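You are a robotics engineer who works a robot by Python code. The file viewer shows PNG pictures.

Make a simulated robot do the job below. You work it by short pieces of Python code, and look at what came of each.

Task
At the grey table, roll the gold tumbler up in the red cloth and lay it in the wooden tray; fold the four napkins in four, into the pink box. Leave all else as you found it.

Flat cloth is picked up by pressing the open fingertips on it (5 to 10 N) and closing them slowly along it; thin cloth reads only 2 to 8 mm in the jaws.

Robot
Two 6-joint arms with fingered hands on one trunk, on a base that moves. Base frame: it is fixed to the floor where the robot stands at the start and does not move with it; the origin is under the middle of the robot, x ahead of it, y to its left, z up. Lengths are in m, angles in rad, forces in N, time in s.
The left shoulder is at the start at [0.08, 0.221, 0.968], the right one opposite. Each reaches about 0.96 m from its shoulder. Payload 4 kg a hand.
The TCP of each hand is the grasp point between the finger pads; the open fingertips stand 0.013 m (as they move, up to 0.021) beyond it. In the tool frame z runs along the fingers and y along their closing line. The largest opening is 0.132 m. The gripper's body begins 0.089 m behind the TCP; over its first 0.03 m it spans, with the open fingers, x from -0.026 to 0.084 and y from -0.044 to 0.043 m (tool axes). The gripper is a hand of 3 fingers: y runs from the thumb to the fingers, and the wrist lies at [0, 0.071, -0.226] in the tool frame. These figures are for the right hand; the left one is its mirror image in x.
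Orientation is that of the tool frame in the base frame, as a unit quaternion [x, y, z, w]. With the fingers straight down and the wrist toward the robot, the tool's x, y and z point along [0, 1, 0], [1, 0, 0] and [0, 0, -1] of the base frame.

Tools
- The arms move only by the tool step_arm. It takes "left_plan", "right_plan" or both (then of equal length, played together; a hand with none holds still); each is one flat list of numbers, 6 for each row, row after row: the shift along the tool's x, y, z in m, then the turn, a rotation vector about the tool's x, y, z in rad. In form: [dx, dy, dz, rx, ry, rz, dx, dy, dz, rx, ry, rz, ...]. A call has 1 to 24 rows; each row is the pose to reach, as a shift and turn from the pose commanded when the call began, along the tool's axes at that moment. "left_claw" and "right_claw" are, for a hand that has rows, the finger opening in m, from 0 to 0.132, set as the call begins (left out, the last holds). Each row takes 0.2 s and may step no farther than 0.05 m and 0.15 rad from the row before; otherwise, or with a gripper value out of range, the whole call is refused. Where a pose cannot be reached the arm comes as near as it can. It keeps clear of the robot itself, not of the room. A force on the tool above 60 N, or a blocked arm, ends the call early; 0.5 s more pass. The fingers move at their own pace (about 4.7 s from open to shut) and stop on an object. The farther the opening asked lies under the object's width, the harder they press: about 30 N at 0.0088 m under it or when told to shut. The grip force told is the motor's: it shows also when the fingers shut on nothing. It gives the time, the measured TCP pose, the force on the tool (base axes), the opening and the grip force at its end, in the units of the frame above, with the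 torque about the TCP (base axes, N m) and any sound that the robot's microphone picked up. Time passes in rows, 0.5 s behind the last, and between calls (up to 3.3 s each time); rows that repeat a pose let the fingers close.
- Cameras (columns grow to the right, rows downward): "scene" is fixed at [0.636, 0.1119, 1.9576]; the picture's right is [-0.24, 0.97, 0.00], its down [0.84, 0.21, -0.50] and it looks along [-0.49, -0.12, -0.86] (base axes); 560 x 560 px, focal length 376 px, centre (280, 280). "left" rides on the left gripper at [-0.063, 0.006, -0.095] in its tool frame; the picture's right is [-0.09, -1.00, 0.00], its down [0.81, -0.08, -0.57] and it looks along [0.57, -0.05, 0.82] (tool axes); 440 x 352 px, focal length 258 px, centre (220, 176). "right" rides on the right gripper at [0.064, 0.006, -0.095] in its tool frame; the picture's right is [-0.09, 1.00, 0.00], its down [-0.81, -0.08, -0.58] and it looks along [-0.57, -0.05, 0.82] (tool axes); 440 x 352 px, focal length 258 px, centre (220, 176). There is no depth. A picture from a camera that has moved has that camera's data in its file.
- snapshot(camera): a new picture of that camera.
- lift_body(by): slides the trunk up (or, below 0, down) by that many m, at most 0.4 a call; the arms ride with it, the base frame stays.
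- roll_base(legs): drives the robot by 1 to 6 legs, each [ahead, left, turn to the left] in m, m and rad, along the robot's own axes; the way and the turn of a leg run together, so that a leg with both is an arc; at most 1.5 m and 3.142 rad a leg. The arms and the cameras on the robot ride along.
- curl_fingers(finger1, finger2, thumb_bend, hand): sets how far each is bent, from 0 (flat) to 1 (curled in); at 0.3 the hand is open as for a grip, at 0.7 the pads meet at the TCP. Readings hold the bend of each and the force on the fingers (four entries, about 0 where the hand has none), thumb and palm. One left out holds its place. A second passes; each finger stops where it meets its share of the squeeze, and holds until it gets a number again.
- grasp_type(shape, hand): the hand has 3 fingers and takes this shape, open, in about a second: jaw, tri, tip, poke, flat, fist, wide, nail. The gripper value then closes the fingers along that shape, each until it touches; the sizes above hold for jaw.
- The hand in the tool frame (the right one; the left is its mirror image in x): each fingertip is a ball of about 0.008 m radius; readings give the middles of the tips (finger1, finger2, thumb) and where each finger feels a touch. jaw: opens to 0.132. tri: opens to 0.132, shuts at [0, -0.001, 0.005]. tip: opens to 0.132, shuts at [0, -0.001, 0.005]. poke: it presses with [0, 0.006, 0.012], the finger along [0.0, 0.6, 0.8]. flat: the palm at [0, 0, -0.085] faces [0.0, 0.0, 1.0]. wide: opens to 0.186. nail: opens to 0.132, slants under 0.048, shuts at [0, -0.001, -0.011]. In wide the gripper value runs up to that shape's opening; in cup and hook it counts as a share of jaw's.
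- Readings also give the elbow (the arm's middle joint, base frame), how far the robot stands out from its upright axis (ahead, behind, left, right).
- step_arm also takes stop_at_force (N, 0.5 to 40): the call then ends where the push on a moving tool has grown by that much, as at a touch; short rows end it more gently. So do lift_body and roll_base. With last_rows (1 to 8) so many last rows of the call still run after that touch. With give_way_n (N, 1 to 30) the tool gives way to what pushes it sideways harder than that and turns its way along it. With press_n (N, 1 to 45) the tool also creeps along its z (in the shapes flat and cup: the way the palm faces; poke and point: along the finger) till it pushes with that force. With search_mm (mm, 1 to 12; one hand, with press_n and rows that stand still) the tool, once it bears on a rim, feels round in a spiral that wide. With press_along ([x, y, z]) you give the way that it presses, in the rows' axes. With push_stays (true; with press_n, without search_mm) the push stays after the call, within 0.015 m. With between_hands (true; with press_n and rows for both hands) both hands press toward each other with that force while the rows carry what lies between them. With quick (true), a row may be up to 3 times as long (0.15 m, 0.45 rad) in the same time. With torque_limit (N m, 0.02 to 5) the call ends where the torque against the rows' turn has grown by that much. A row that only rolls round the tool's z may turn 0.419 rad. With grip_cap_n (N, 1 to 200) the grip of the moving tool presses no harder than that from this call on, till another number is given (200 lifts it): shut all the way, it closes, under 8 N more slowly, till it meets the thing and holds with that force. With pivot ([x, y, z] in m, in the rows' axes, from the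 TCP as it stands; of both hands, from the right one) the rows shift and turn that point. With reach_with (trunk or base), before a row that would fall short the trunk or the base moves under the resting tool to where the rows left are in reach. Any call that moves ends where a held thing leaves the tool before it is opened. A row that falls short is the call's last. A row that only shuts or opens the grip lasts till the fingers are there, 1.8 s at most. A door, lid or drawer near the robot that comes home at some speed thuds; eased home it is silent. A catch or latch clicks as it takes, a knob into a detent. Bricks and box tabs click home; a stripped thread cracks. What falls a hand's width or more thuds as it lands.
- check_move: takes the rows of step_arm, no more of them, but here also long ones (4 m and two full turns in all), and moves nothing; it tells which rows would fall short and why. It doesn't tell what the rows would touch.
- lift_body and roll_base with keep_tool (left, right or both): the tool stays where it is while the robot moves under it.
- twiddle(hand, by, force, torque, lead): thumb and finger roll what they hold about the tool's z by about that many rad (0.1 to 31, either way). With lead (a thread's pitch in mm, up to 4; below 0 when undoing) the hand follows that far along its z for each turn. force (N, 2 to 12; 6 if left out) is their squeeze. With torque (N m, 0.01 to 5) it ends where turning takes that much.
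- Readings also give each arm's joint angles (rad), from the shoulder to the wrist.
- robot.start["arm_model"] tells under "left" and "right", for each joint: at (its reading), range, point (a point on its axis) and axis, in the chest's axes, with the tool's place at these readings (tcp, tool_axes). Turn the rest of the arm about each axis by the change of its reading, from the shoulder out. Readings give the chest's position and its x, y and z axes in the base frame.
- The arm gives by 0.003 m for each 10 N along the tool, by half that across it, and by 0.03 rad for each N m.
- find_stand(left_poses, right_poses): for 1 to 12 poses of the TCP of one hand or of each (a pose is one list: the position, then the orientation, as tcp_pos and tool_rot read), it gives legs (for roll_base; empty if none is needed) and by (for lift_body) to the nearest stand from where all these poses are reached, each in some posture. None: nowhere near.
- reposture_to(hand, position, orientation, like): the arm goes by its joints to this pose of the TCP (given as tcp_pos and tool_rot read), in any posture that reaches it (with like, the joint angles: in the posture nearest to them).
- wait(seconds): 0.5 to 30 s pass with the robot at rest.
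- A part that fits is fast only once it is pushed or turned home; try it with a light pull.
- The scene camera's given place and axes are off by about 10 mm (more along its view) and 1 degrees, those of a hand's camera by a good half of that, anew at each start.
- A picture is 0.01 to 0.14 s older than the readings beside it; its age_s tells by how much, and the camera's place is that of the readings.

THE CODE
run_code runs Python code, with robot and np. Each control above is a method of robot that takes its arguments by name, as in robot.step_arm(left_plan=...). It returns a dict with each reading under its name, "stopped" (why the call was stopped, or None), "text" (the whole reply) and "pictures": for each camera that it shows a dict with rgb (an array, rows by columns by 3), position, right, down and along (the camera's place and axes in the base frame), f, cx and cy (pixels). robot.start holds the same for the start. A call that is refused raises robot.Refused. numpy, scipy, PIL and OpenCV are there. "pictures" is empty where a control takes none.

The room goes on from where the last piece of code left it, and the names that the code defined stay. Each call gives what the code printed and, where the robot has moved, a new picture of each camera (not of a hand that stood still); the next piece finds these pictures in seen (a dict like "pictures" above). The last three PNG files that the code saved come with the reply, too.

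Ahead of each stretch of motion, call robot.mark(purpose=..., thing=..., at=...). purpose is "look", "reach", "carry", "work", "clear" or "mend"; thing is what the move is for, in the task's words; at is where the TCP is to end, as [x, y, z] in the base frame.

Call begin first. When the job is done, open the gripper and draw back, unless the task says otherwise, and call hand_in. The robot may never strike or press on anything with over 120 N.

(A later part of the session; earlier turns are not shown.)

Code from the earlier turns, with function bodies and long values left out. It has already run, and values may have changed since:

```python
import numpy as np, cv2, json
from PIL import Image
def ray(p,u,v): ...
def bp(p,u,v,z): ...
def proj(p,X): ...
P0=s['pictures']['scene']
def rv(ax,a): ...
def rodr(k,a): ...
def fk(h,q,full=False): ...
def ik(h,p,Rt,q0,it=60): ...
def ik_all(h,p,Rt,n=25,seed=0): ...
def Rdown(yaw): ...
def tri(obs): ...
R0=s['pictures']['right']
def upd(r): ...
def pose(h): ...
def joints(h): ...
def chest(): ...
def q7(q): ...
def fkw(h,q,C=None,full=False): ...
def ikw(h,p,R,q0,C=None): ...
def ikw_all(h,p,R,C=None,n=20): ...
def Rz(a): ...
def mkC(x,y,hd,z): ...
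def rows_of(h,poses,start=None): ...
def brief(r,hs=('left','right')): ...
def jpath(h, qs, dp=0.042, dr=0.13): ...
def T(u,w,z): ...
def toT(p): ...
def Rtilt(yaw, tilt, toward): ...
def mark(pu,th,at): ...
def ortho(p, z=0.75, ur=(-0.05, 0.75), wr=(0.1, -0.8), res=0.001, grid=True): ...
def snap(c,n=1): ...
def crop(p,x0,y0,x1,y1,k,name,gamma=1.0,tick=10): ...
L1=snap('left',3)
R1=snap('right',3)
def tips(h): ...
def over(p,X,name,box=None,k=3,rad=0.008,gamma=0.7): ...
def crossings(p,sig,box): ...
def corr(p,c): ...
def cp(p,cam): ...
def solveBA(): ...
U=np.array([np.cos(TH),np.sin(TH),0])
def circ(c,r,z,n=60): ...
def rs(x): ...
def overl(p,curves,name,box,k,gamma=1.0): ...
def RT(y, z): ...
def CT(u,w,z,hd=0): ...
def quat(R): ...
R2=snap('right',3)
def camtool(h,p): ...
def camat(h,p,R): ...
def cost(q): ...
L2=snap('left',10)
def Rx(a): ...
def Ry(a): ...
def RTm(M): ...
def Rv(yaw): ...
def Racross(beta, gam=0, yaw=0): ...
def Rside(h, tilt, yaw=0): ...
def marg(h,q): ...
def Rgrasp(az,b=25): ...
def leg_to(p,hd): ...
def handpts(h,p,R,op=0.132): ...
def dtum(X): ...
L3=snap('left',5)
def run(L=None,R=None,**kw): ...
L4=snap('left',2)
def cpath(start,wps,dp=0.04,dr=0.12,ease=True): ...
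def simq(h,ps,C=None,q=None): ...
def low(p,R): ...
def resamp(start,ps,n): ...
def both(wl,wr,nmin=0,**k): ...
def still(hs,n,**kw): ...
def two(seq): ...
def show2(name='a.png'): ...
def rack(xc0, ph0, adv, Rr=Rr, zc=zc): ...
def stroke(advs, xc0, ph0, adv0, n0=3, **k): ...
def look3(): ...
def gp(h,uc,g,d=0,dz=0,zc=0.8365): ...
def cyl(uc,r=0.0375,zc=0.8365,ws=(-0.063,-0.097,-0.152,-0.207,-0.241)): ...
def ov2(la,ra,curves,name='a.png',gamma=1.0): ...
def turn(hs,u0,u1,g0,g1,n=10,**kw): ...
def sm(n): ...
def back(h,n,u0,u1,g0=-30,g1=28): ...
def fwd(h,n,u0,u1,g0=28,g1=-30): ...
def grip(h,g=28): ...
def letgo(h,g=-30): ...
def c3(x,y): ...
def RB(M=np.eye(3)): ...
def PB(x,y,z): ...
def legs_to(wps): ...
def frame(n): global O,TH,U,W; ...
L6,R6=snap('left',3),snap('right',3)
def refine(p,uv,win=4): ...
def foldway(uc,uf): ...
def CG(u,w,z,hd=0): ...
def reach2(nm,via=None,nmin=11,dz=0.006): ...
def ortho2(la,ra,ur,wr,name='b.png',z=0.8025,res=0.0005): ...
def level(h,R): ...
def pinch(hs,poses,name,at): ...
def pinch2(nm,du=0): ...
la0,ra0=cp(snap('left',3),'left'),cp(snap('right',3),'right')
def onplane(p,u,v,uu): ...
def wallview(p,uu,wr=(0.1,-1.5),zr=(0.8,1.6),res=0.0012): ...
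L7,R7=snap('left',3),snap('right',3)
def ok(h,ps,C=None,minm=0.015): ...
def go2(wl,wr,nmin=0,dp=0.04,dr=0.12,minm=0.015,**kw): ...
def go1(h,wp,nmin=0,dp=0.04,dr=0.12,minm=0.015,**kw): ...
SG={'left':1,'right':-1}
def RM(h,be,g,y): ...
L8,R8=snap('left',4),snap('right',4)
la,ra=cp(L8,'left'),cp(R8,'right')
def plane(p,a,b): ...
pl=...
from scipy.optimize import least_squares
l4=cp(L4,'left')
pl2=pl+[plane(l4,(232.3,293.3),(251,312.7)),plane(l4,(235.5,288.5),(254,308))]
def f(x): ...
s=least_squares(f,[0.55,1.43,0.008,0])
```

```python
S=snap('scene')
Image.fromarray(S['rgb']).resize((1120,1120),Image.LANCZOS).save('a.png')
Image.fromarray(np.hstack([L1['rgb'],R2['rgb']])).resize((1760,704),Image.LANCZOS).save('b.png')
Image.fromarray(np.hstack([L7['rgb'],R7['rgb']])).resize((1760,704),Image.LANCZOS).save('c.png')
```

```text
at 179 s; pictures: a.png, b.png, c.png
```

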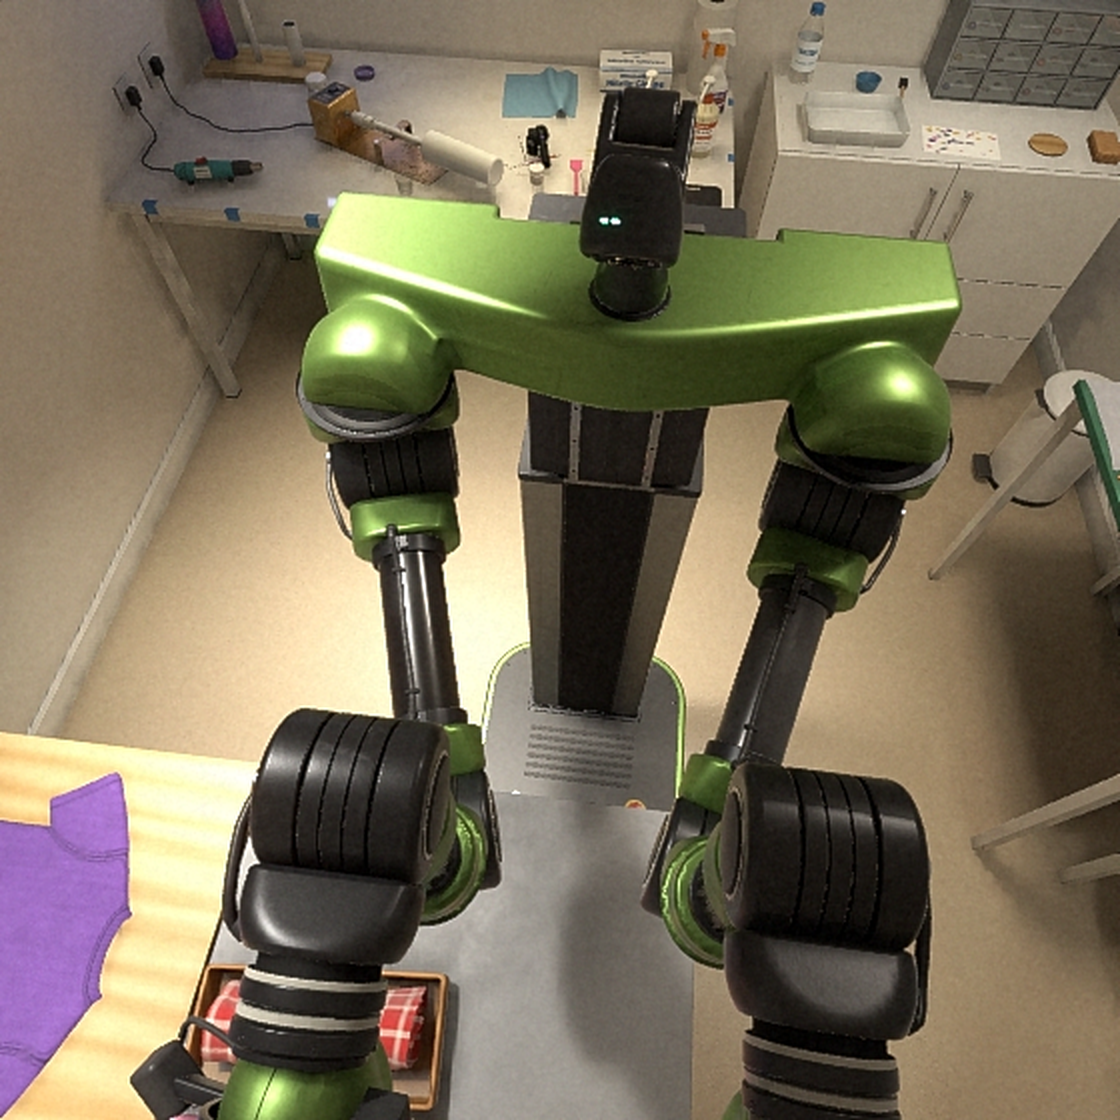

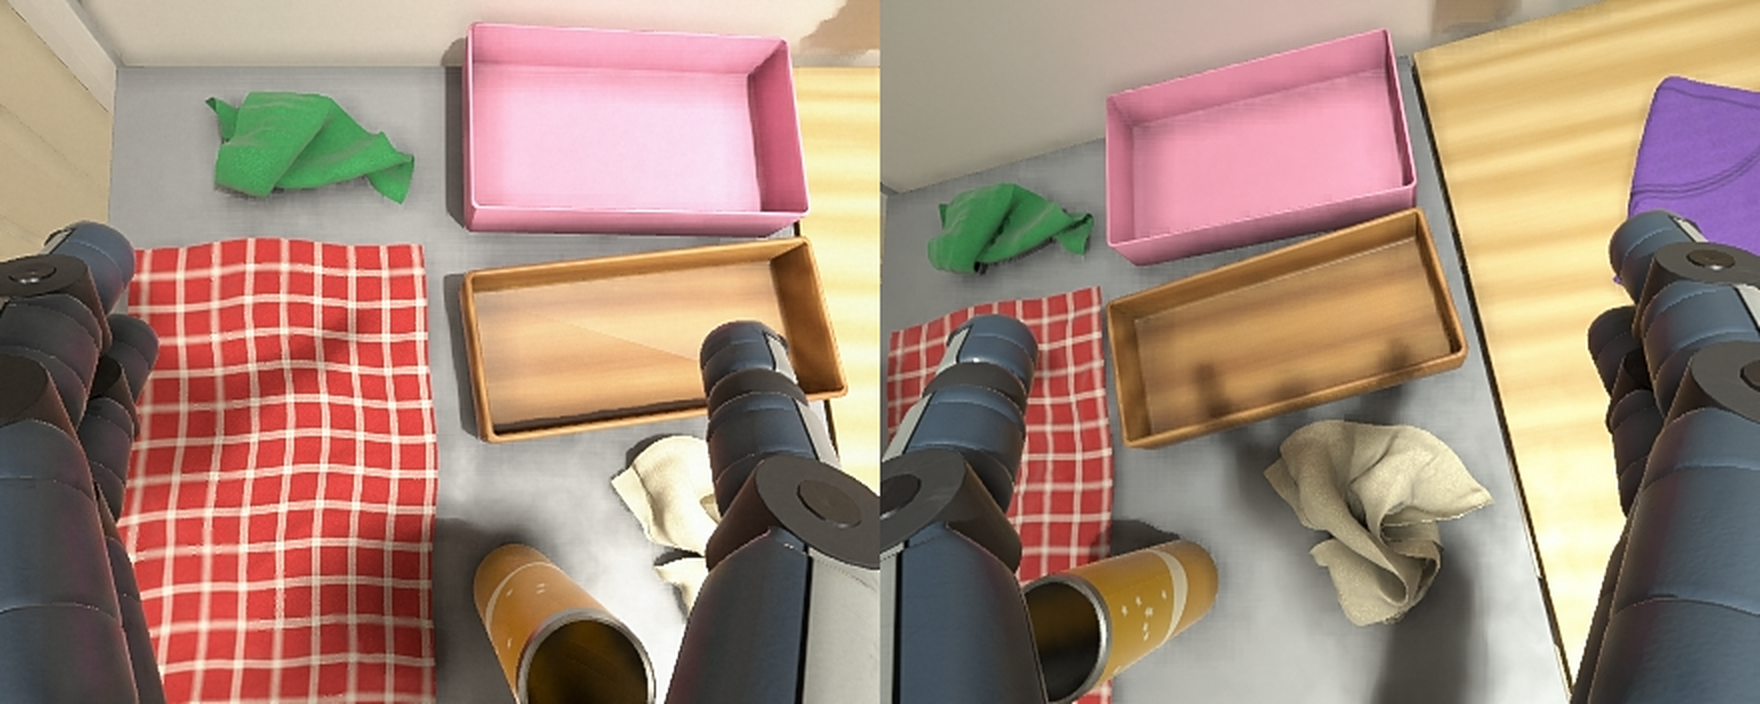

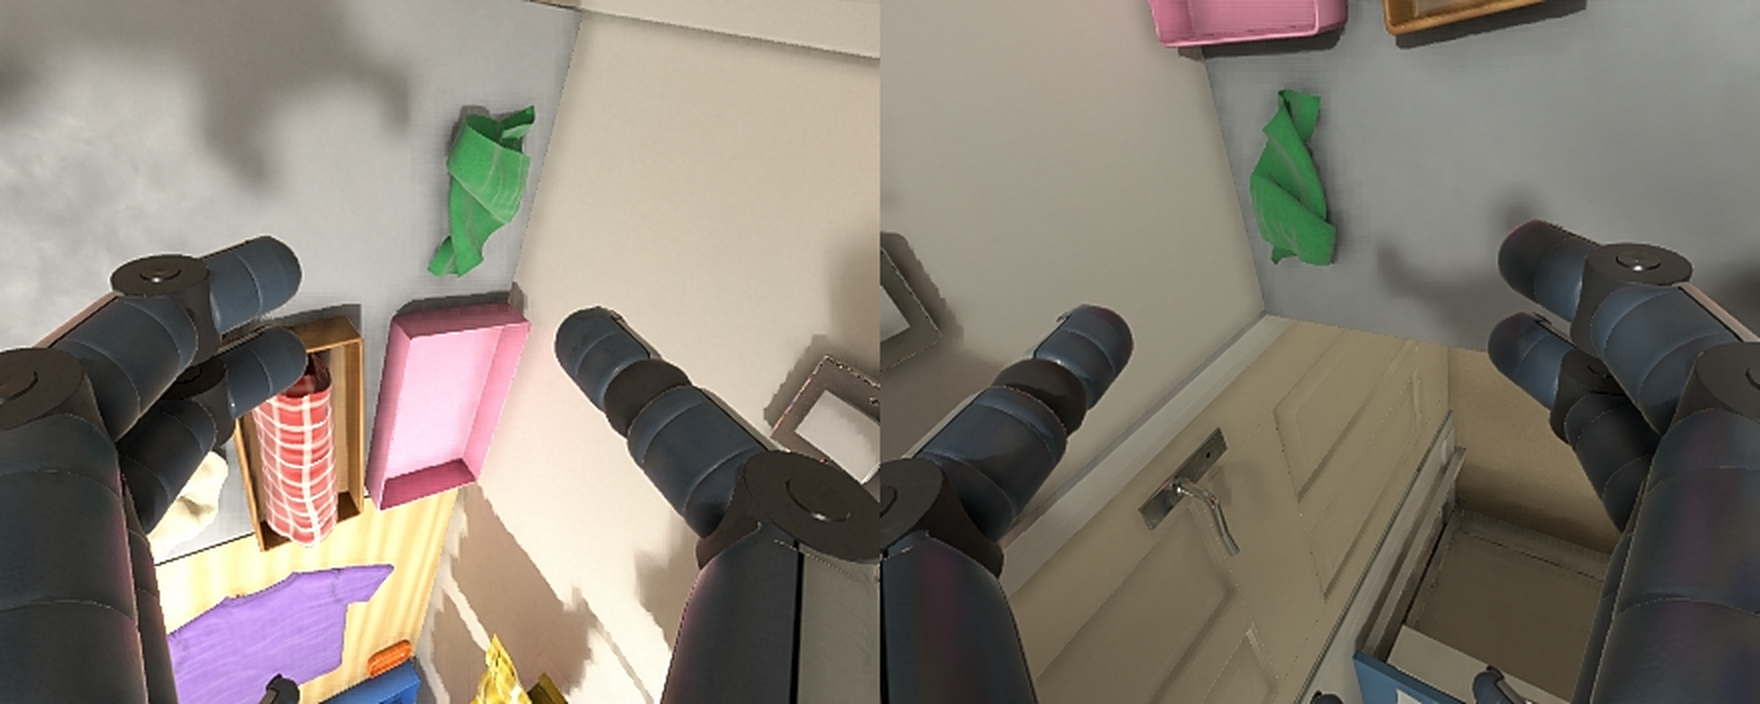

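```python
names=[k for k,v in globals().items() if isinstance(v,dict) and 'rgb' in v]
for k in names:
    v=globals()[k]; print(k,v['rgb'].shape,np.round(v['position'],2),np.round(v['along'],2))
Image.fromarray(P0['rgb']).resize((1400,1400),Image.LANCZOS).save('a.png')
import os; print(os.getcwd(), sorted(os.listdir('.'))[:100])
```

```text
P0 (560, 560, 3) [0.64 0.11 1.96] [-0.49 -0.12 -0.86]
L (352, 440, 3) [0.54 0.32 0.5 ] [ 0.3   0.7  -0.65]
R0 (352, 440, 3) [ 0.28 -0.14  1.12] [-0.06 -0.57 -0.82]
L1 (352, 440, 3) [0.63 0.04 1.26] [ 0.18 -0.05 -0.98]
S1 (560, 560, 3) [0.64 0.11 1.96] [-0.49 -0.12 -0.86]
R1 (352, 440, 3) [ 0.28 -0.14  1.52] [-0.06 -0.57 -0.82]
sc (560, 560, 3) [0.64 0.11 1.97] [-0.51 -0.11 -0.85]
lc (352, 440, 3) [0.63 0.03 1.26] [ 0.16 -0.05 -0.98]
rc (352, 440, 3) [ 0.6  -0.29  1.28] [ 0.24  0.17 -0.95]
rc0 (352, 440, 3) [ 0.28 -0.14  1.12] [-0.07 -0.58 -0.82]
R2 (352, 440, 3) [ 0.6  -0.28  1.28] [ 0.25  0.16 -0.96]
L2 (352, 440, 3) [0.55 0.3  1.4 ] [-0.31  0.65 -0.69]
l2 (352, 440, 3) [0.56 0.3  1.4 ] [-0.31  0.64 -0.7 ]
R3 (352, 440, 3) [ 0.72 -0.2   1.28] [ 0.23  0.19 -0.96]
L3 (352, 440, 3) [0.61 0.38 1.4 ] [-0.38  0.61 -0.69]
L4 (352, 440, 3) [0.43 0.14 0.97] [ 0.79 -0.51  0.33]
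L5 (352, 440, 3) [0.45 0.02 0.88] [ 0.56 -0.81  0.19]
Sx (560, 560, 3) [0.64 0.11 1.97] [-0.51 -0.11 -0.85]
la (352, 440, 3) [0.68 0.29 1.55] [ 0.68 -0.6  -0.43]
ra (352, 440, 3) [ 0.72 -0.03  1.55] [ 0.53  0.73 -0.42]
r2 (352, 440, 3) [ 0.6  -0.29  1.28] [ 0.24  0.17 -0.95]
r3 (352, 440, 3) [ 0.72 -0.2   1.28] [ 0.22  0.2  -0.95]
L6 (352, 440, 3) [-0.68  1.    1.09] [ 0.52  0.36 -0.78]
R6 (352, 440, 3) [-0.3   1.13  1.17] [-0.62  0.34 -0.71]
P_ (352, 440, 3) [ 0.72 -0.2   1.28] [ 0.23  0.19 -0.96]
la0 (352, 440, 3) [-0.78  1.06  0.91] [ 0.54  0.22 -0.81]
ra0 (352, 440, 3) [-0.5   1.1   0.91] [-0.58 -0.01 -0.82]
l4 (352, 440, 3) [0.43 0.14 0.97] [ 0.79 -0.51  0.35]
L7 (352, 440, 3) [0.54 0.28 1.27] [ 0.54 -0.49 -0.68]
R7 (352, 440, 3) [ 0.58 -0.06  1.27] [ 0.42  0.61 -0.67]
L8 (352, 440, 3) [0.68 0.28 1.55] [ 0.68 -0.59 -0.43]
R8 (352, 440, 3) [ 0.72 -0.04  1.55] [ 0.53  0.73 -0.43]
S (560, 560, 3) [0.64 0.11 1.96] [-0.49 -0.12 -0.86]
/workdir/runs/start0 ['.link', '.mark', '.new', '.shown', 'a.png', 'b.png', 'c.png', 'now.json', 'pics', 'printed.txt']
at 179 s; pictures: a.png
```

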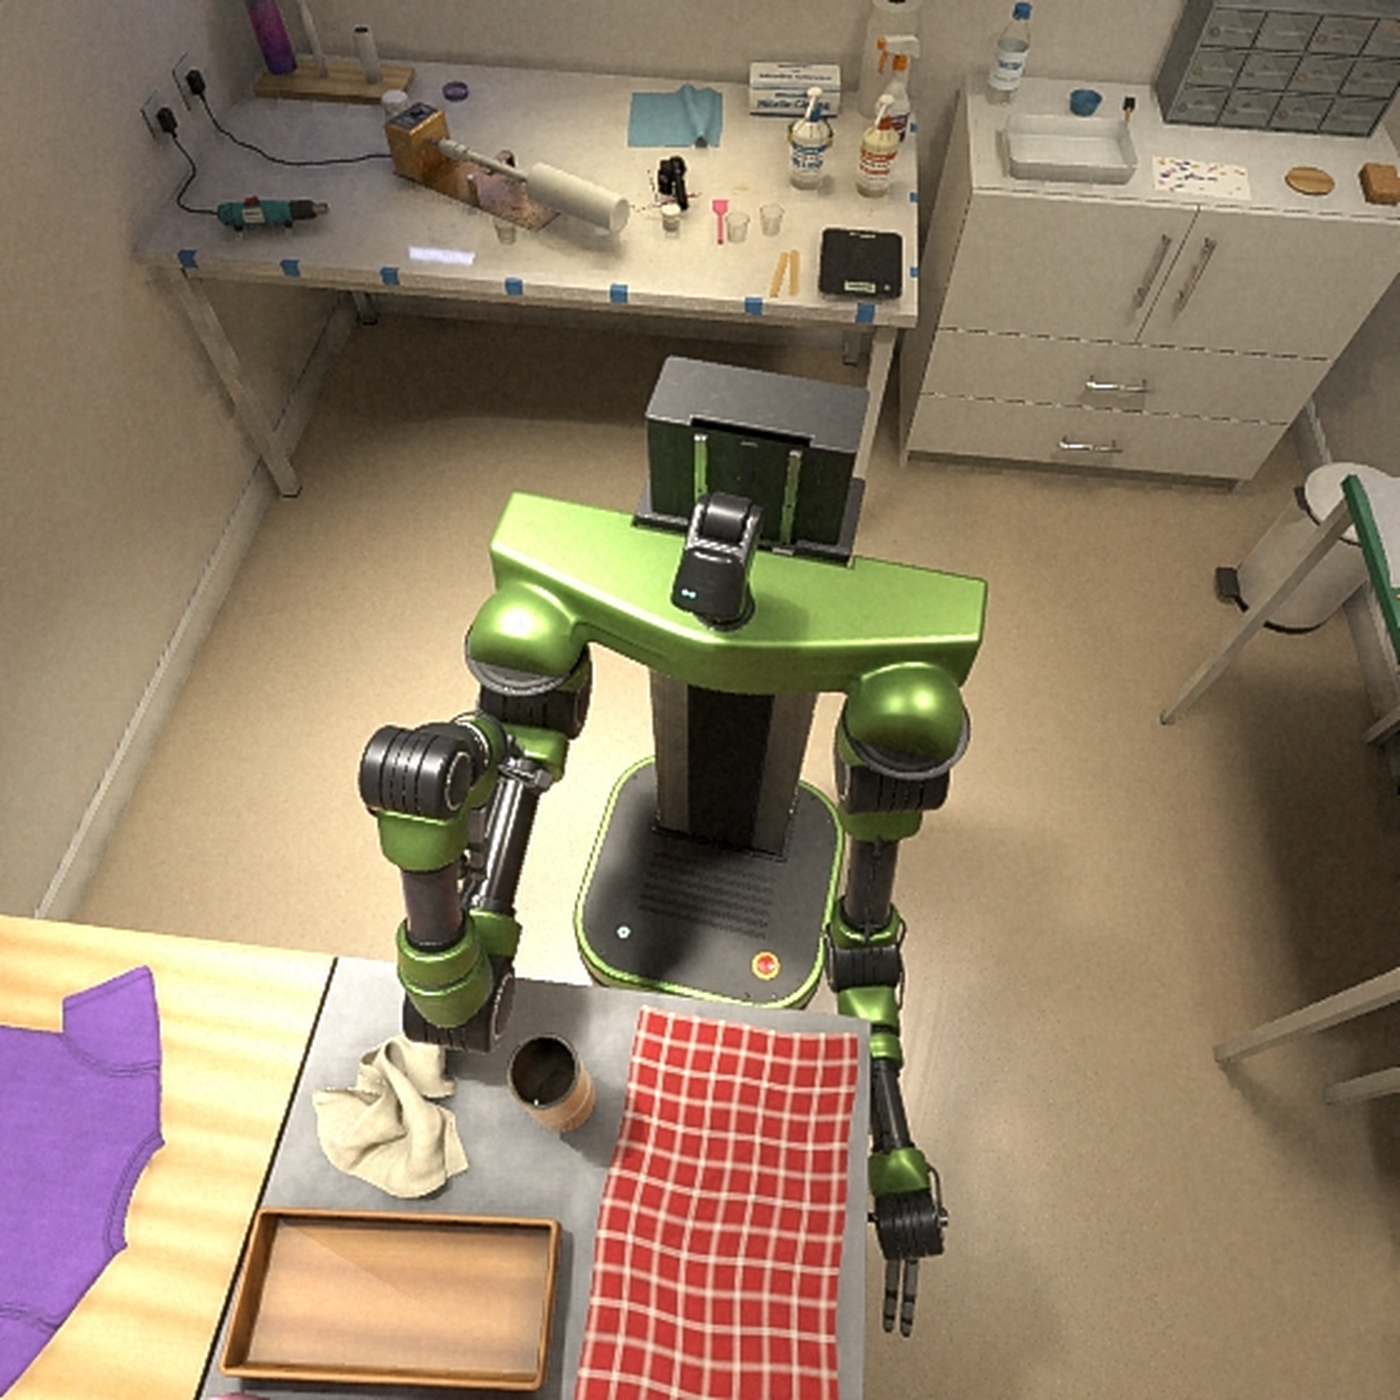

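```python
Image.fromarray(np.hstack([L2['rgb'],L3['rgb']])).resize((1760,704),Image.LANCZOS).save('a.png')
Image.fromarray(np.hstack([L6['rgb'],R6['rgb']])).resize((1760,704),Image.LANCZOS).save('b.png')
Image.fromarray(np.hstack([la0['rgb'],ra0['rgb']])).resize((1760,704),Image.LANCZOS).save('c.png')
```

```text
at 179 s; pictures: a.png, b.png, c.png
```

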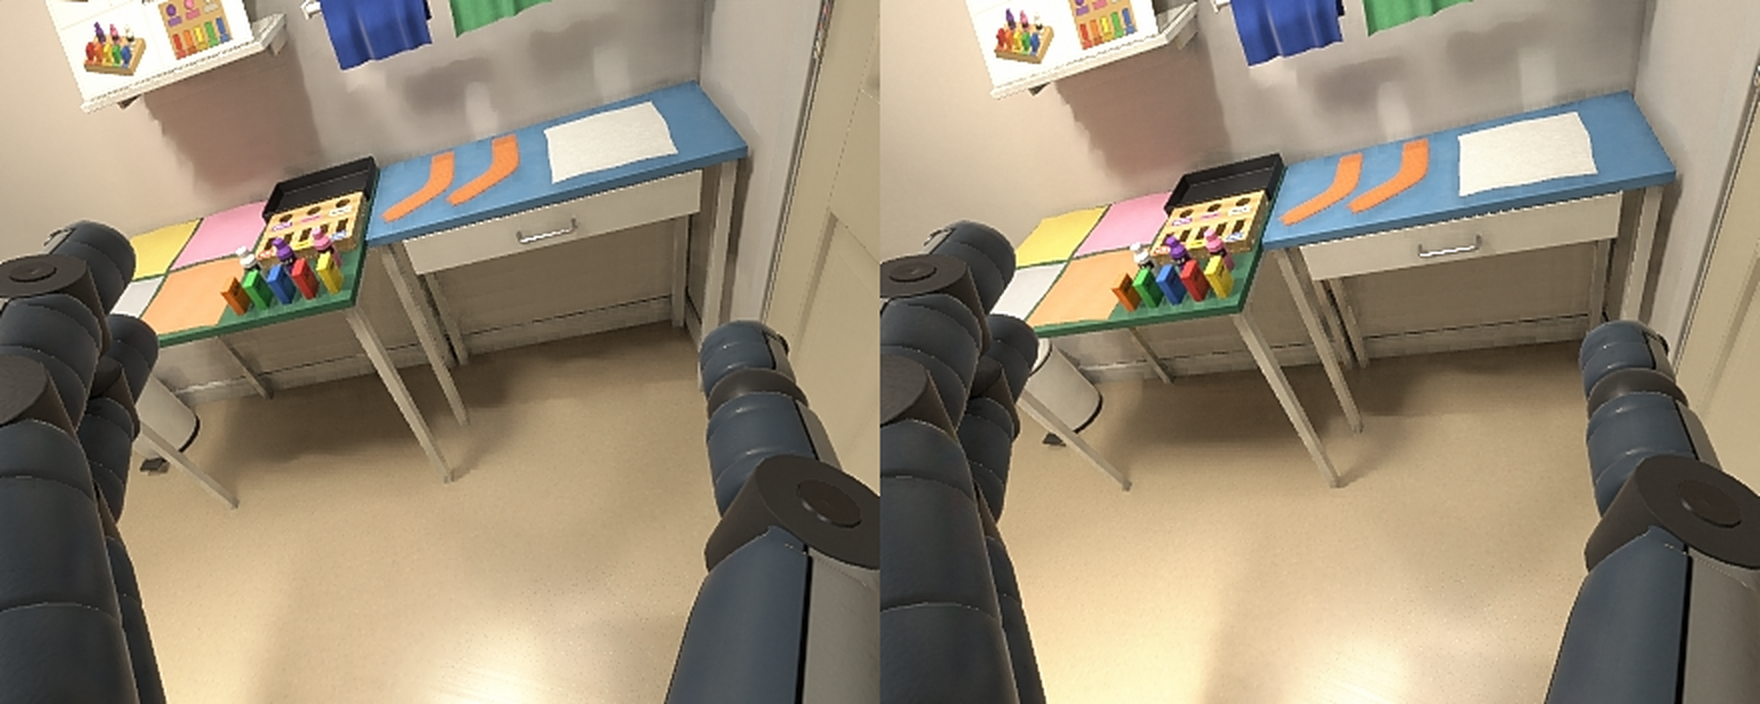

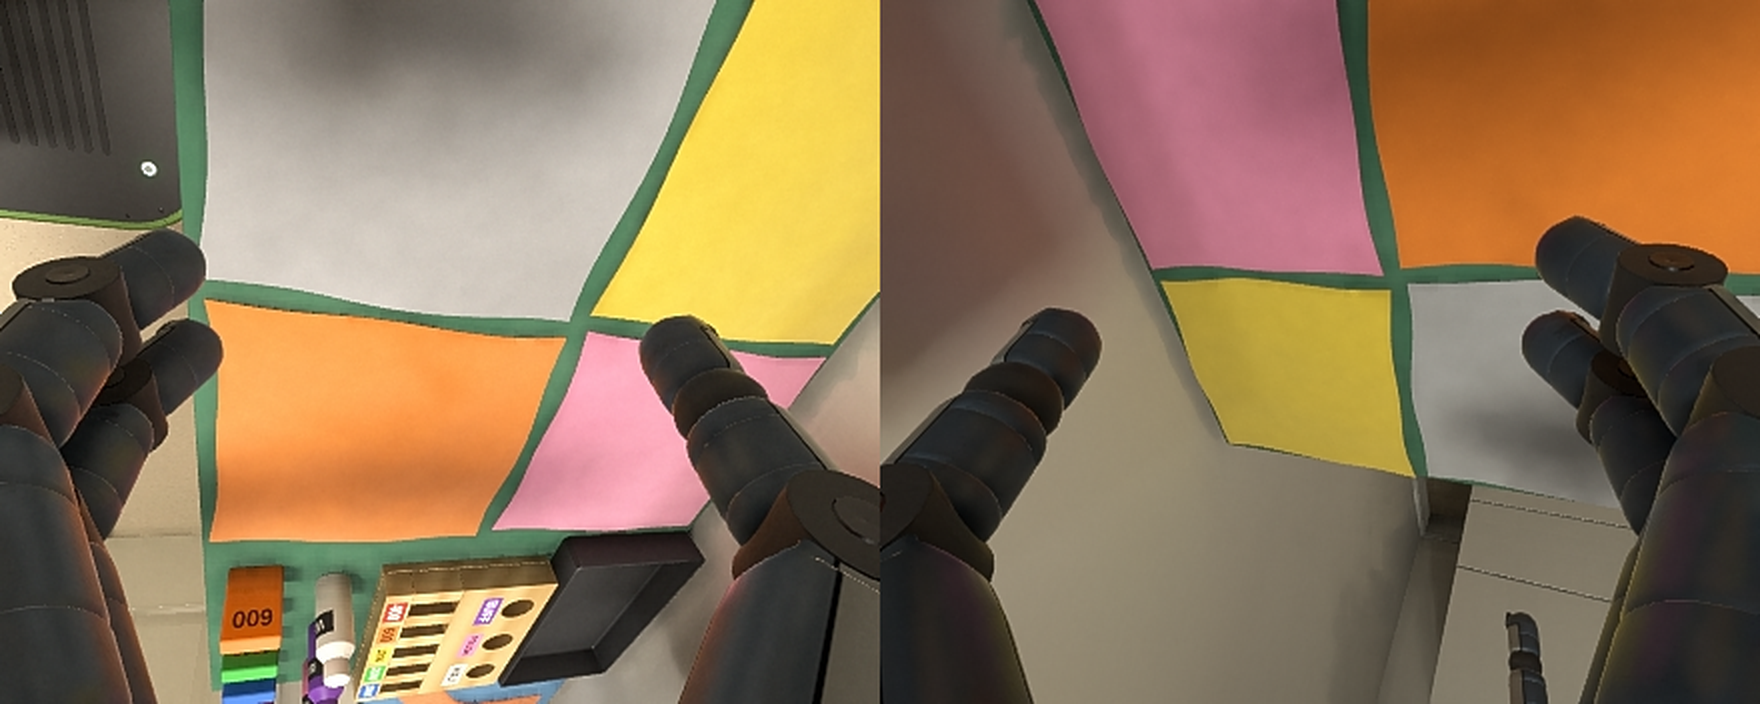

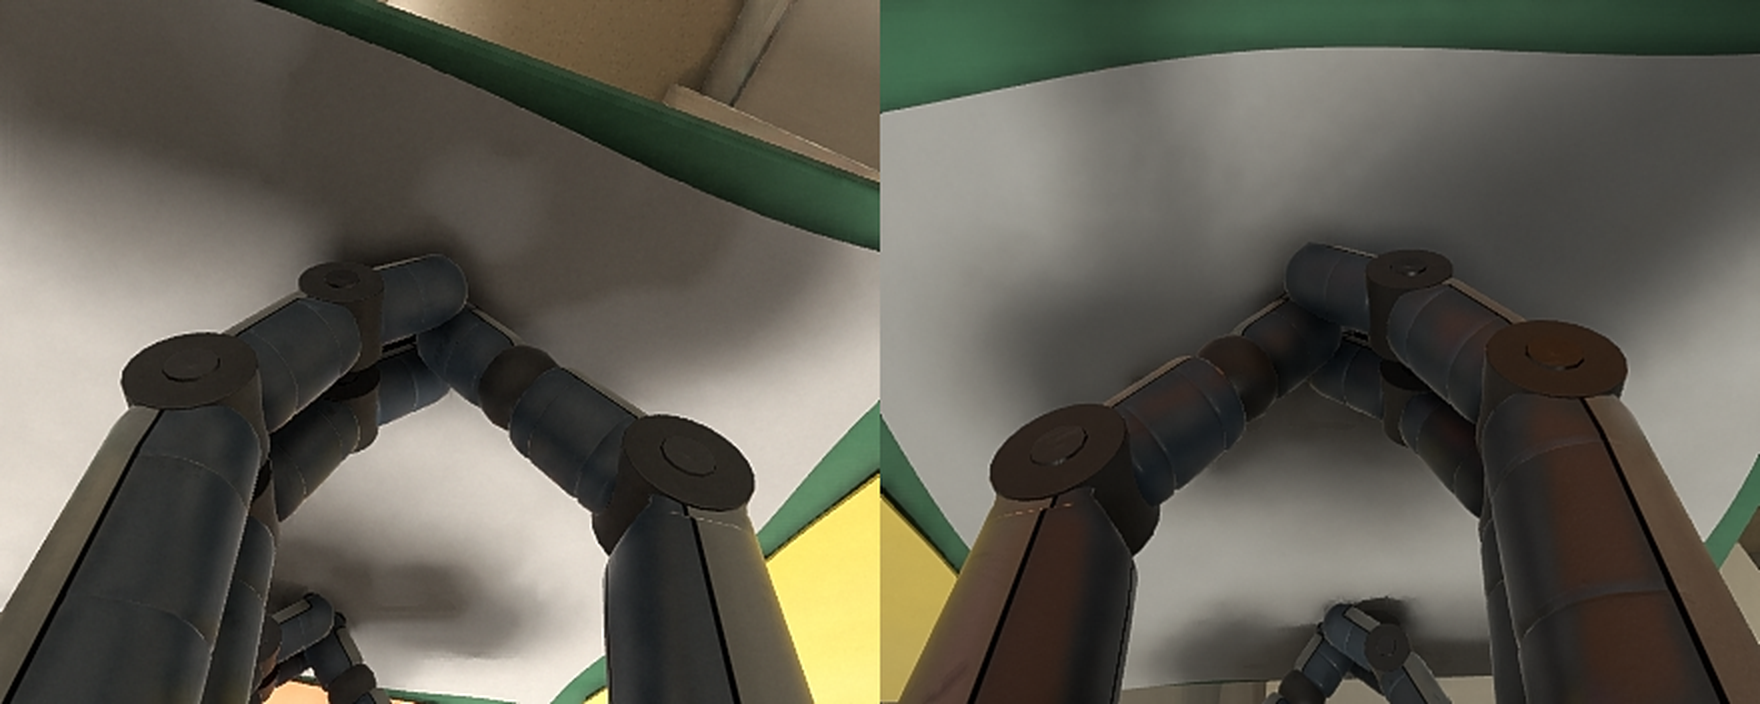

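```python
def z(p,box,k,g=1.0):
    x0,y0,x1,y1=box; im=(255*(p['rgb'][y0:y1,x0:x1]/255.)**g).astype(np.uint8)
    return np.array(Image.fromarray(im).resize(((x1-x0)*k,(y1-y0)*k),Image.LANCZOS))
Image.fromarray(np.hstack([z(L1,(90,20,220,150),6),z(R2,(180,195,310,325),6)])).save('a.png')
Image.fromarray(np.hstack([z(L8,(160,0,330,230),4,0.6),z(R8,(105,0,275,230),4,0.6)])).save('b.png')
Image.fromarray(np.hstack([R0['rgb'],R1['rgb']])).resize((1760,704),Image.LANCZOS).save('c.png')
```

```text
at 179 s; pictures: a.png, b.png, c.png
```

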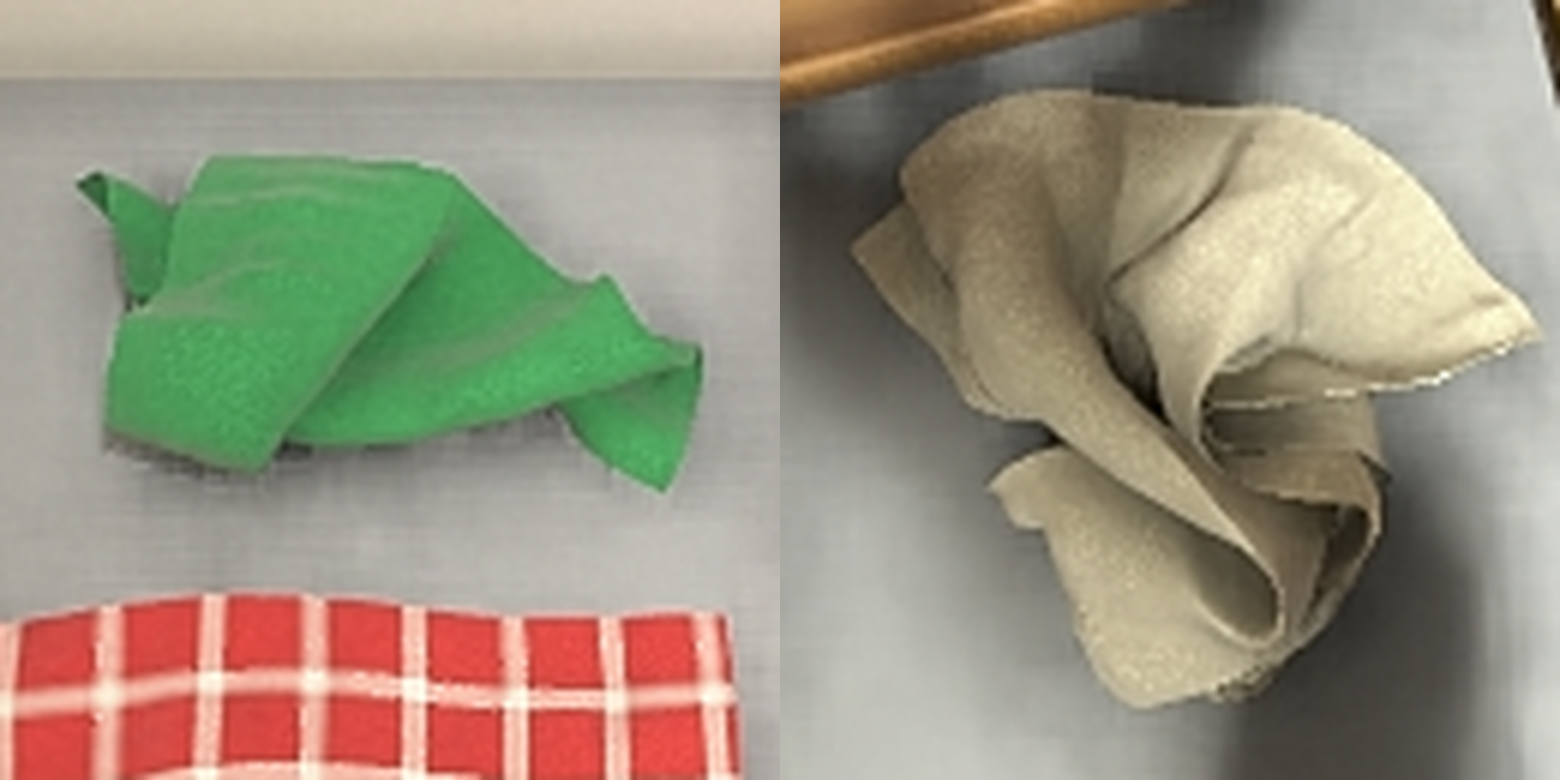

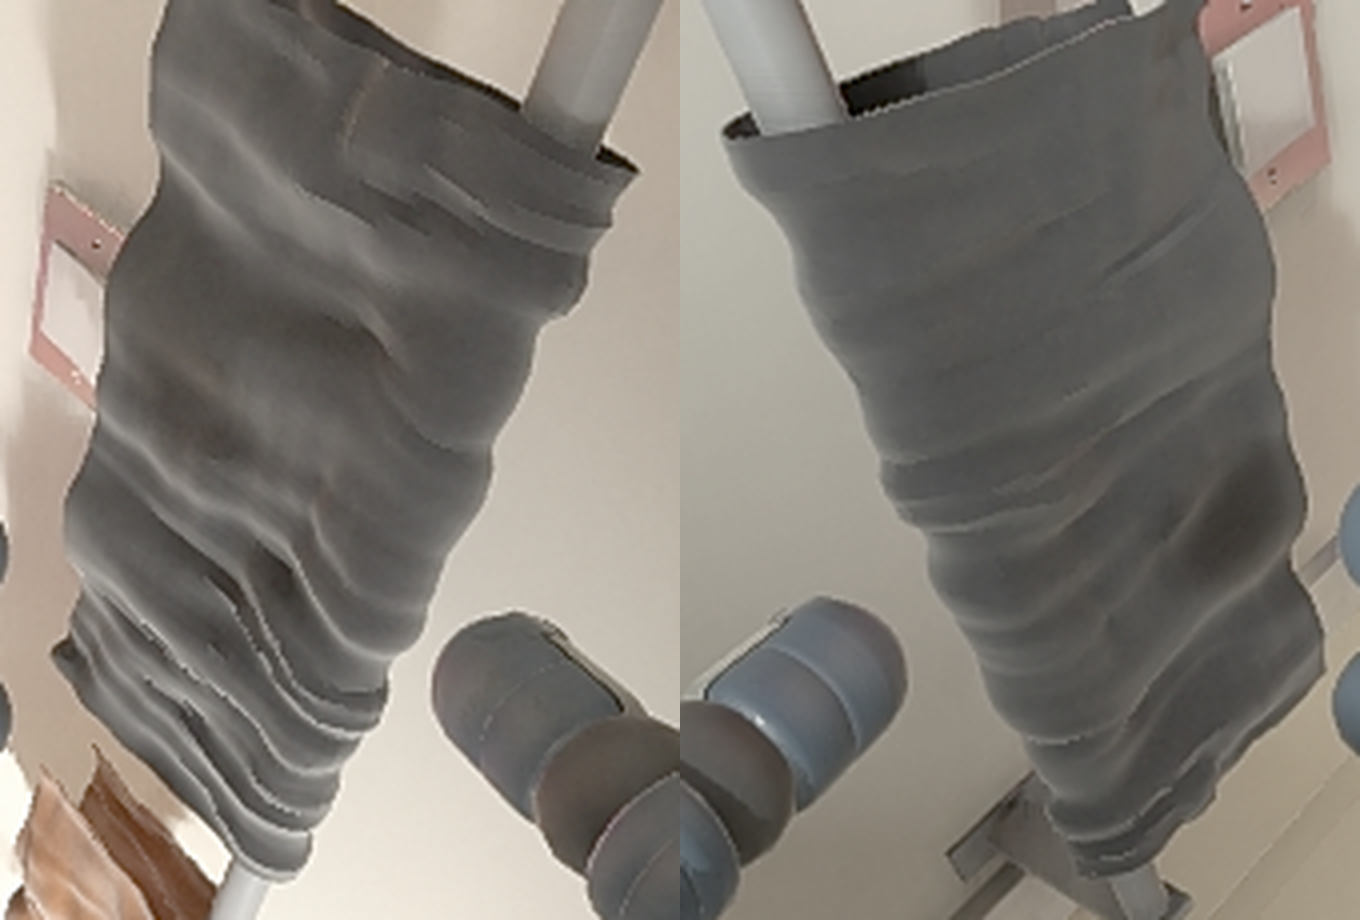

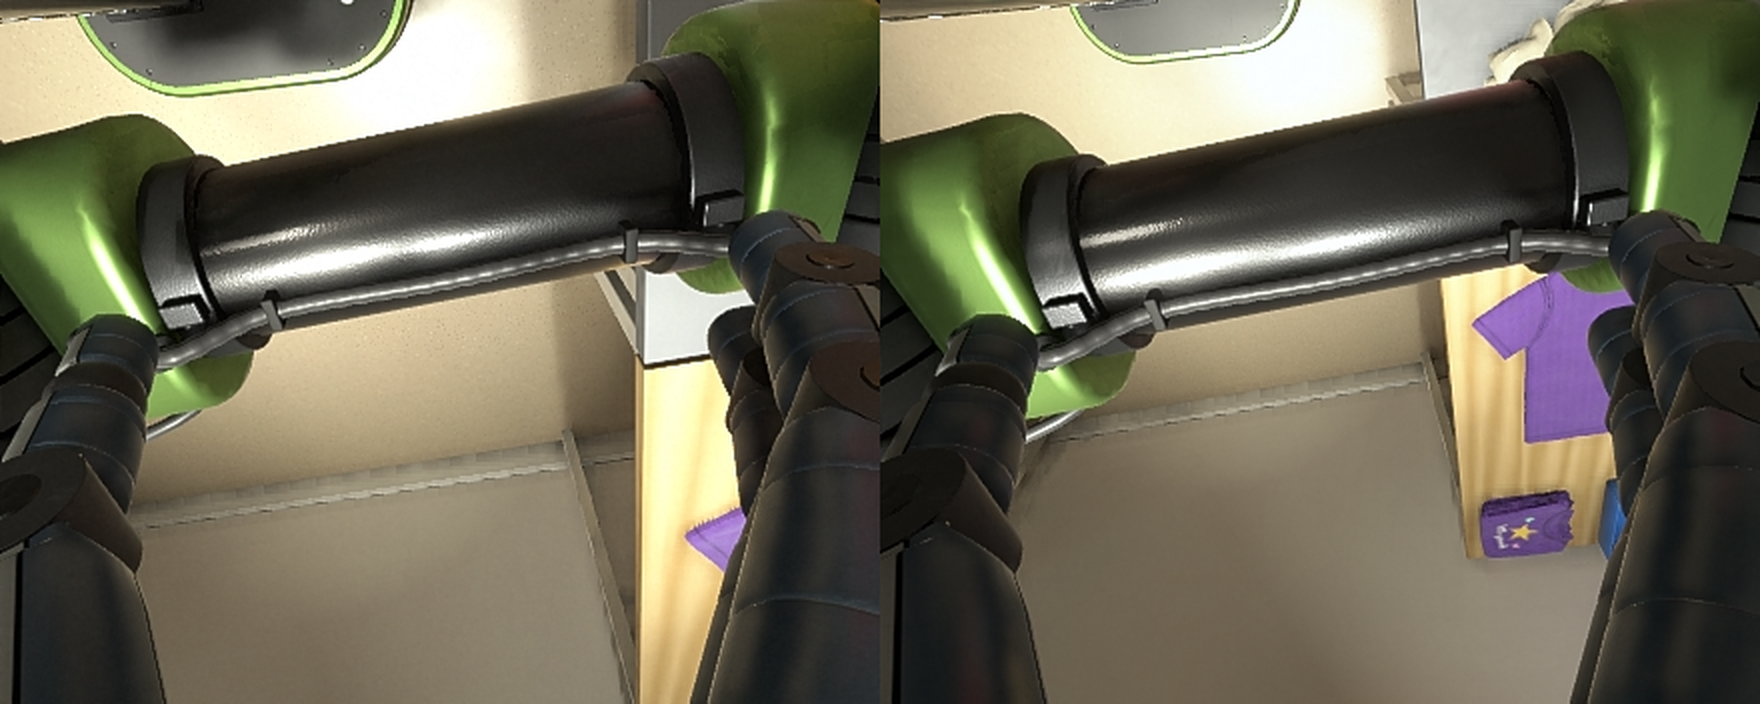

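```python
for a,b in[((173,164),(269.5,280)),((173,164),(278.5,275)),((178,159),(278.5,275)),((178,159),(269.5,280))]:
    X,res=tri([(la,*a),(l4,*b)]); print(a,b,toT(X).round(4),res)
print('brown')
for a,b in[((169.5,192),(248,259)),((183.5,186),(255,258.5)),((226.5,239),(231.5,296))]:
    X,res=tri([(la,*a),(l4,*b)]); print(a,b,toT(X).round(4),res)
for uu in(0.53,0.54,0.55):
    print(uu,[onplane(la,*q,uu).round(3).tolist() for q in[(199,0),(197,30),(187,70),(176,130),(173,164)]])
    print(uu,[onplane(ra,*q,uu).round(3).tolist() for q in[(232,0),(243,40),(253,70),(261,130),(266,165)]])
print(joints('left').round(2),joints('right').round(2))
for g in (15,20,25,30,35):
    for be,y in[(-12,8),(-16,12),(-8,12),(-20,5)]:
        out=[]
        for h,w in(('left',-0.106),('right',-0.256)):
            q,e=ikw(h,T(0.55,w,1.443),RM(h,be,g,y),joints(h),None); out.append((round(e,4),round(marg(h,q),2)))
        print(g,be,y,out)
```

```text
(173, 164) (269.5, 280) [ 0.5375 -0.291   1.3206] [[-0.1, 0.3], [0.2, 0.0]]
(173, 164) (278.5, 275) [ 0.5477 -0.2909  1.3105] [[1.7, -5.5], [-4.4, -0.1]]
(178, 159) (278.5, 275) [ 0.5547 -0.2886  1.3114] [[0.8, -2.5], [-2.0, -0.1]]
(178, 159) (269.5, 280) [ 0.5439 -0.2885  1.3215] [[-1.1, 3.3], [2.6, 0.1]]
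brown
(169.5, 192) (248, 259) [ 0.5403 -0.3578  1.3204] [[0.1, -0.2], [-0.1, 0.0]]
(183.5, 186) (255, 258.5) [ 0.5662 -0.3534  1.3244] [[-0.1, 0.4], [0.3, -0.0]]
(226.5, 239) (231.5, 296) [ 0.559  -0.3605  1.4489] [[-1.4, 3.6], [2.4, -0.3]]
0.53 [[0.53, -0.069, 1.328], [0.53, -0.093, 1.332], [0.53, -0.137, 1.327], [0.53, -0.221, 1.324], [0.53, -0.28, 1.33]]
0.53 [[0.53, -0.29, 1.336], [0.53, -0.253, 1.331], [0.53, -0.218, 1.323], [0.53, -0.137, 1.328], [0.53, -0.075, 1.33]]
0.54 [[0.54, -0.072, 1.316], [0.54, -0.097, 1.321], [0.54, -0.143, 1.315], [0.54, -0.232, 1.312], [0.54, -0.294, 1.318]]
0.54 [[0.54, -0.288, 1.325], [0.54, -0.249, 1.32], [0.54, -0.211, 1.312], [0.54, -0.126, 1.316], [0.54, -0.061, 1.319]]
0.55 [[0.55, -0.074, 1.304], [0.55, -0.102, 1.309], [0.55, -0.15, 1.303], [0.55, -0.243, 1.3], [0.55, -0.308, 1.306]]
0.55 [[0.55, -0.285, 1.314], [0.55, -0.244, 1.308], [0.55, -0.205, 1.3], [0.55, -0.116, 1.305], [0.55, -0.047, 1.307]]
[-0.28  1.22  1.9  -0.27 -1.66 -2.93] [-0.3   1.22  1.89 -0.29 -1.66 -2.92]
15 -12 8 [(np.float64(0.0), np.float64(0.19)), (np.float64(0.0), np.float64(0.2))]
15 -16 12 [(np.float64(0.0), np.float64(0.26)), (np.float64(0.0), np.float64(0.27))]
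15 -8 12 [(np.float64(0.0), np.float64(0.22)), (np.float64(0.0), np.float64(0.23))]
15 -20 5 [(np.float64(0.0), np.float64(0.19)), (np.float64(0.0), np.float64(0.2))]
20 -12 8 [(np.float64(0.0), np.float64(0.17)), (np.float64(0.0), np.float64(0.18))]
20 -16 12 [(np.float64(0.0), np.float64(0.25)), (np.float64(0.0), np.float64(0.25))]
20 -8 12 [(np.float64(0.0), np.float64(0.2)), (np.float64(0.0), np.float64(0.21))]
20 -20 5 [(np.float64(0.0), np.float64(0.18)), (np.float64(0.0), np.float64(0.19))]
25 -12 8 [(np.float64(0.0), np.float64(0.16)), (np.float64(0.0), np.float64(0.17))]
25 -16 12 [(np.float64(0.0), np.float64(0.23)), (np.float64(0.0), np.float64(0.24))]
25 -8 12 [(np.float64(0.0), np.float64(0.19)), (np.float64(0.0), np.float64(0.2))]
25 -20 5 [(np.float64(0.0), np.float64(0.17)), (np.float64(0.0), np.float64(0.17))]
30 -12 8 [(np.float64(0.0), np.float64(0.14)), (np.float64(0.0), np.float64(0.15))]
30 -16 12 [(np.float64(0.0), np.float64(0.21)), (np.float64(0.0), np.float64(0.22))]
30 -8 12 [(np.float64(0.0), np.float64(0.17)), (np.float64(0.0), np.float64(0.18))]
30 -20 5 [(np.float64(0.0), np.float64(0.15)), (np.float64(0.0), np.float64(0.16))]
35 -12 8 [(np.float64(0.0), np.float64(0.13)), (np.float64(0.0), np.float64(0.14))]
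35 -16 12 [(np.float64(0.0), np.float64(0.19)), (np.float64(0.0), np.float64(0.2))]
35 -8 12 [(np.float64(0.0), np.float64(0.16)), (np.float64(0.0), np.float64(0.17))]
35 -20 5 [(np.float64(0.0), np.float64(0.13)), (np.float64(0.0), np.float64(0.14))]
at 179 s; pictures: none, as the robot has not moved
```

```python
HS=('left','right')
wc=-0.181
ROD=lambda w:T(0.5485-0.0133*w,w,1.4311)
G={}
for h in HS:
    R=RM(h,-8,20,8); w=wc+SG[h]*0.08
    G[h]=(ROD(w)-R[:,2]*(0.005+0.005),R)
    print(h,toT(G[h][0]).round(4))
mark('reach','black napkin',G['left'][0])
pre={h:[(G[h][0]-G[h][1][:,2]*0.055-U*0.02,RM(h,-10,24,9)),(G[h][0]-G[h][1][:,2]*0.03,G[h][1])] for h in HS}
r=go2(pre['left'],pre['right'])
la,ra=show2()
ov2(la,ra,[np.array([ROD(w) for w in np.linspace(-0.02,-0.64,20)])],gamma=0.7)
```

```text
left [ 0.5463 -0.1001  1.4404]
right [ 0.5484 -0.2619  1.4404]
left n 5 err 0.0000 margin 0.09 maxdq 0.21 qend [-0.21  1.53  1.02 -0.19 -1.51 -2.87]
right n 5 err 0.0000 margin 0.10 maxdq 0.22 qend [-0.22  1.54  1.   -0.21 -1.5  -2.86]
t 180.9 stopped None base [0.0883, 0.0486, 0.116] chest [0.0936, 0.0488, 1.3672] {}
  left [0.8856, 0.2284, 1.4697] [0.771, -0.609, 0.163, -0.095] F [0.8, 0.9, 0.2] open 0.0498 grip 0.2 q [-0.208, 1.531, 0.0, 1.042, -0.195, -1.522, -2.866]
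  right [0.906, 0.0626, 1.4687] [0.695, -0.694, 0.078, -0.168] F [-0.8, -0.1, -0.5] open 0.0498 grip 0.0 q [-0.222, 1.539, 0.0, 1.019, -0.211, -1.513, -2.864]
at 181 s; pictures: scene, right, left, a.png
```

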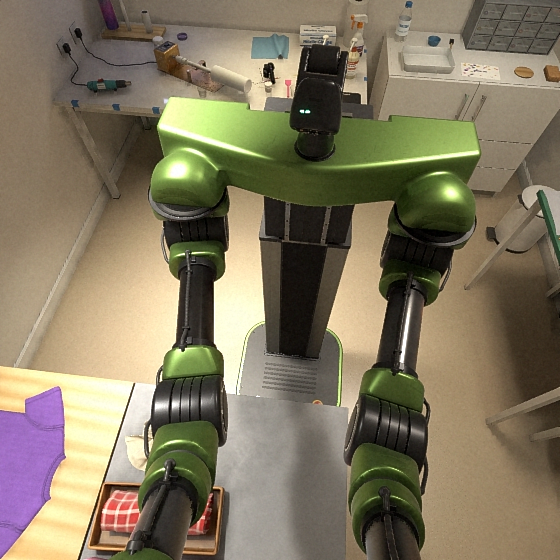

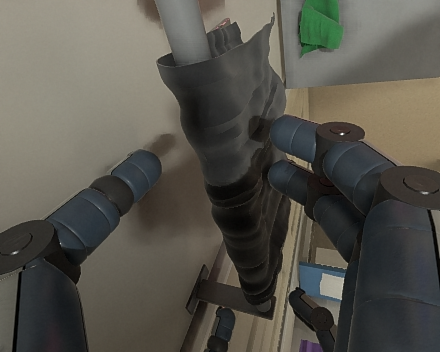

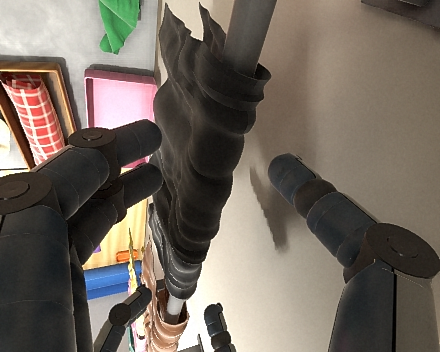

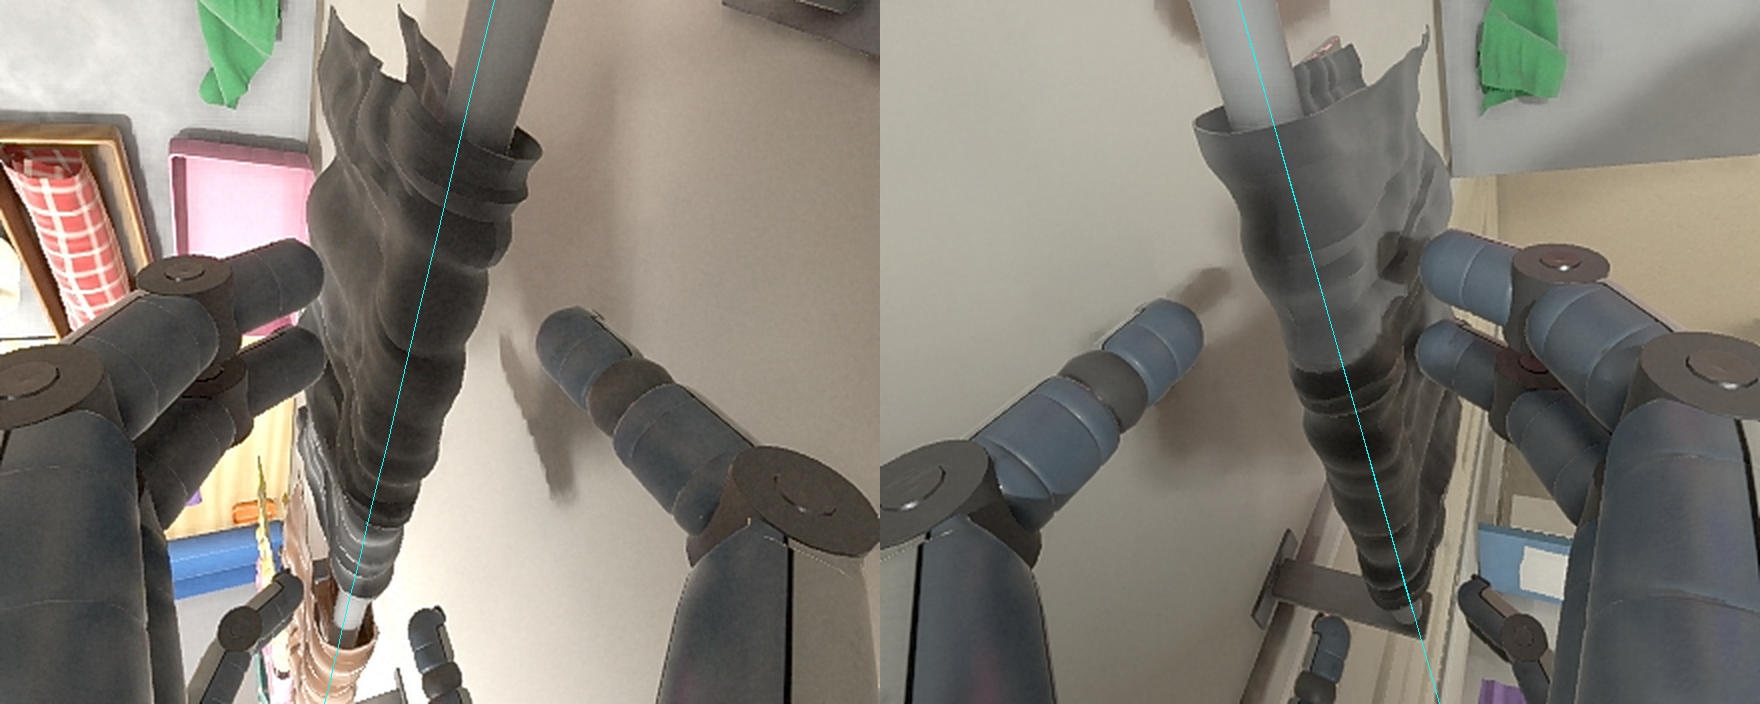

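```python
L9,R9=la,ra
pl3=pl+[plane(la,(233.5,0),(168.5,299)),plane(la,(277,0),(183,302)),plane(ra,(155.5,0),(258,305)),plane(ra,(197.5,0),(271,303))]
def f(x):
    return [abs((T(x[0]+x[3]*w,w,x[1])-o)@n)-x[2] for o,n in pl3 for w in(-0.05,-0.3)]
s=least_squares(f,[0.55,1.43,0.008,0]);print(s.x,np.round(s.fun,4))
```

```text
[ 0.5521  1.4292  0.0081 -0.0099] [-0.0001 -0.0018 -0.0006  0.0003 -0.0006 -0.0005 -0.0002  0.0007 -0.0002  0.0006  0.0017  0.0007 -0.0011  0.0002  0.0003  0.0007]
at 181 s; pictures: none, as the robot has not moved
```

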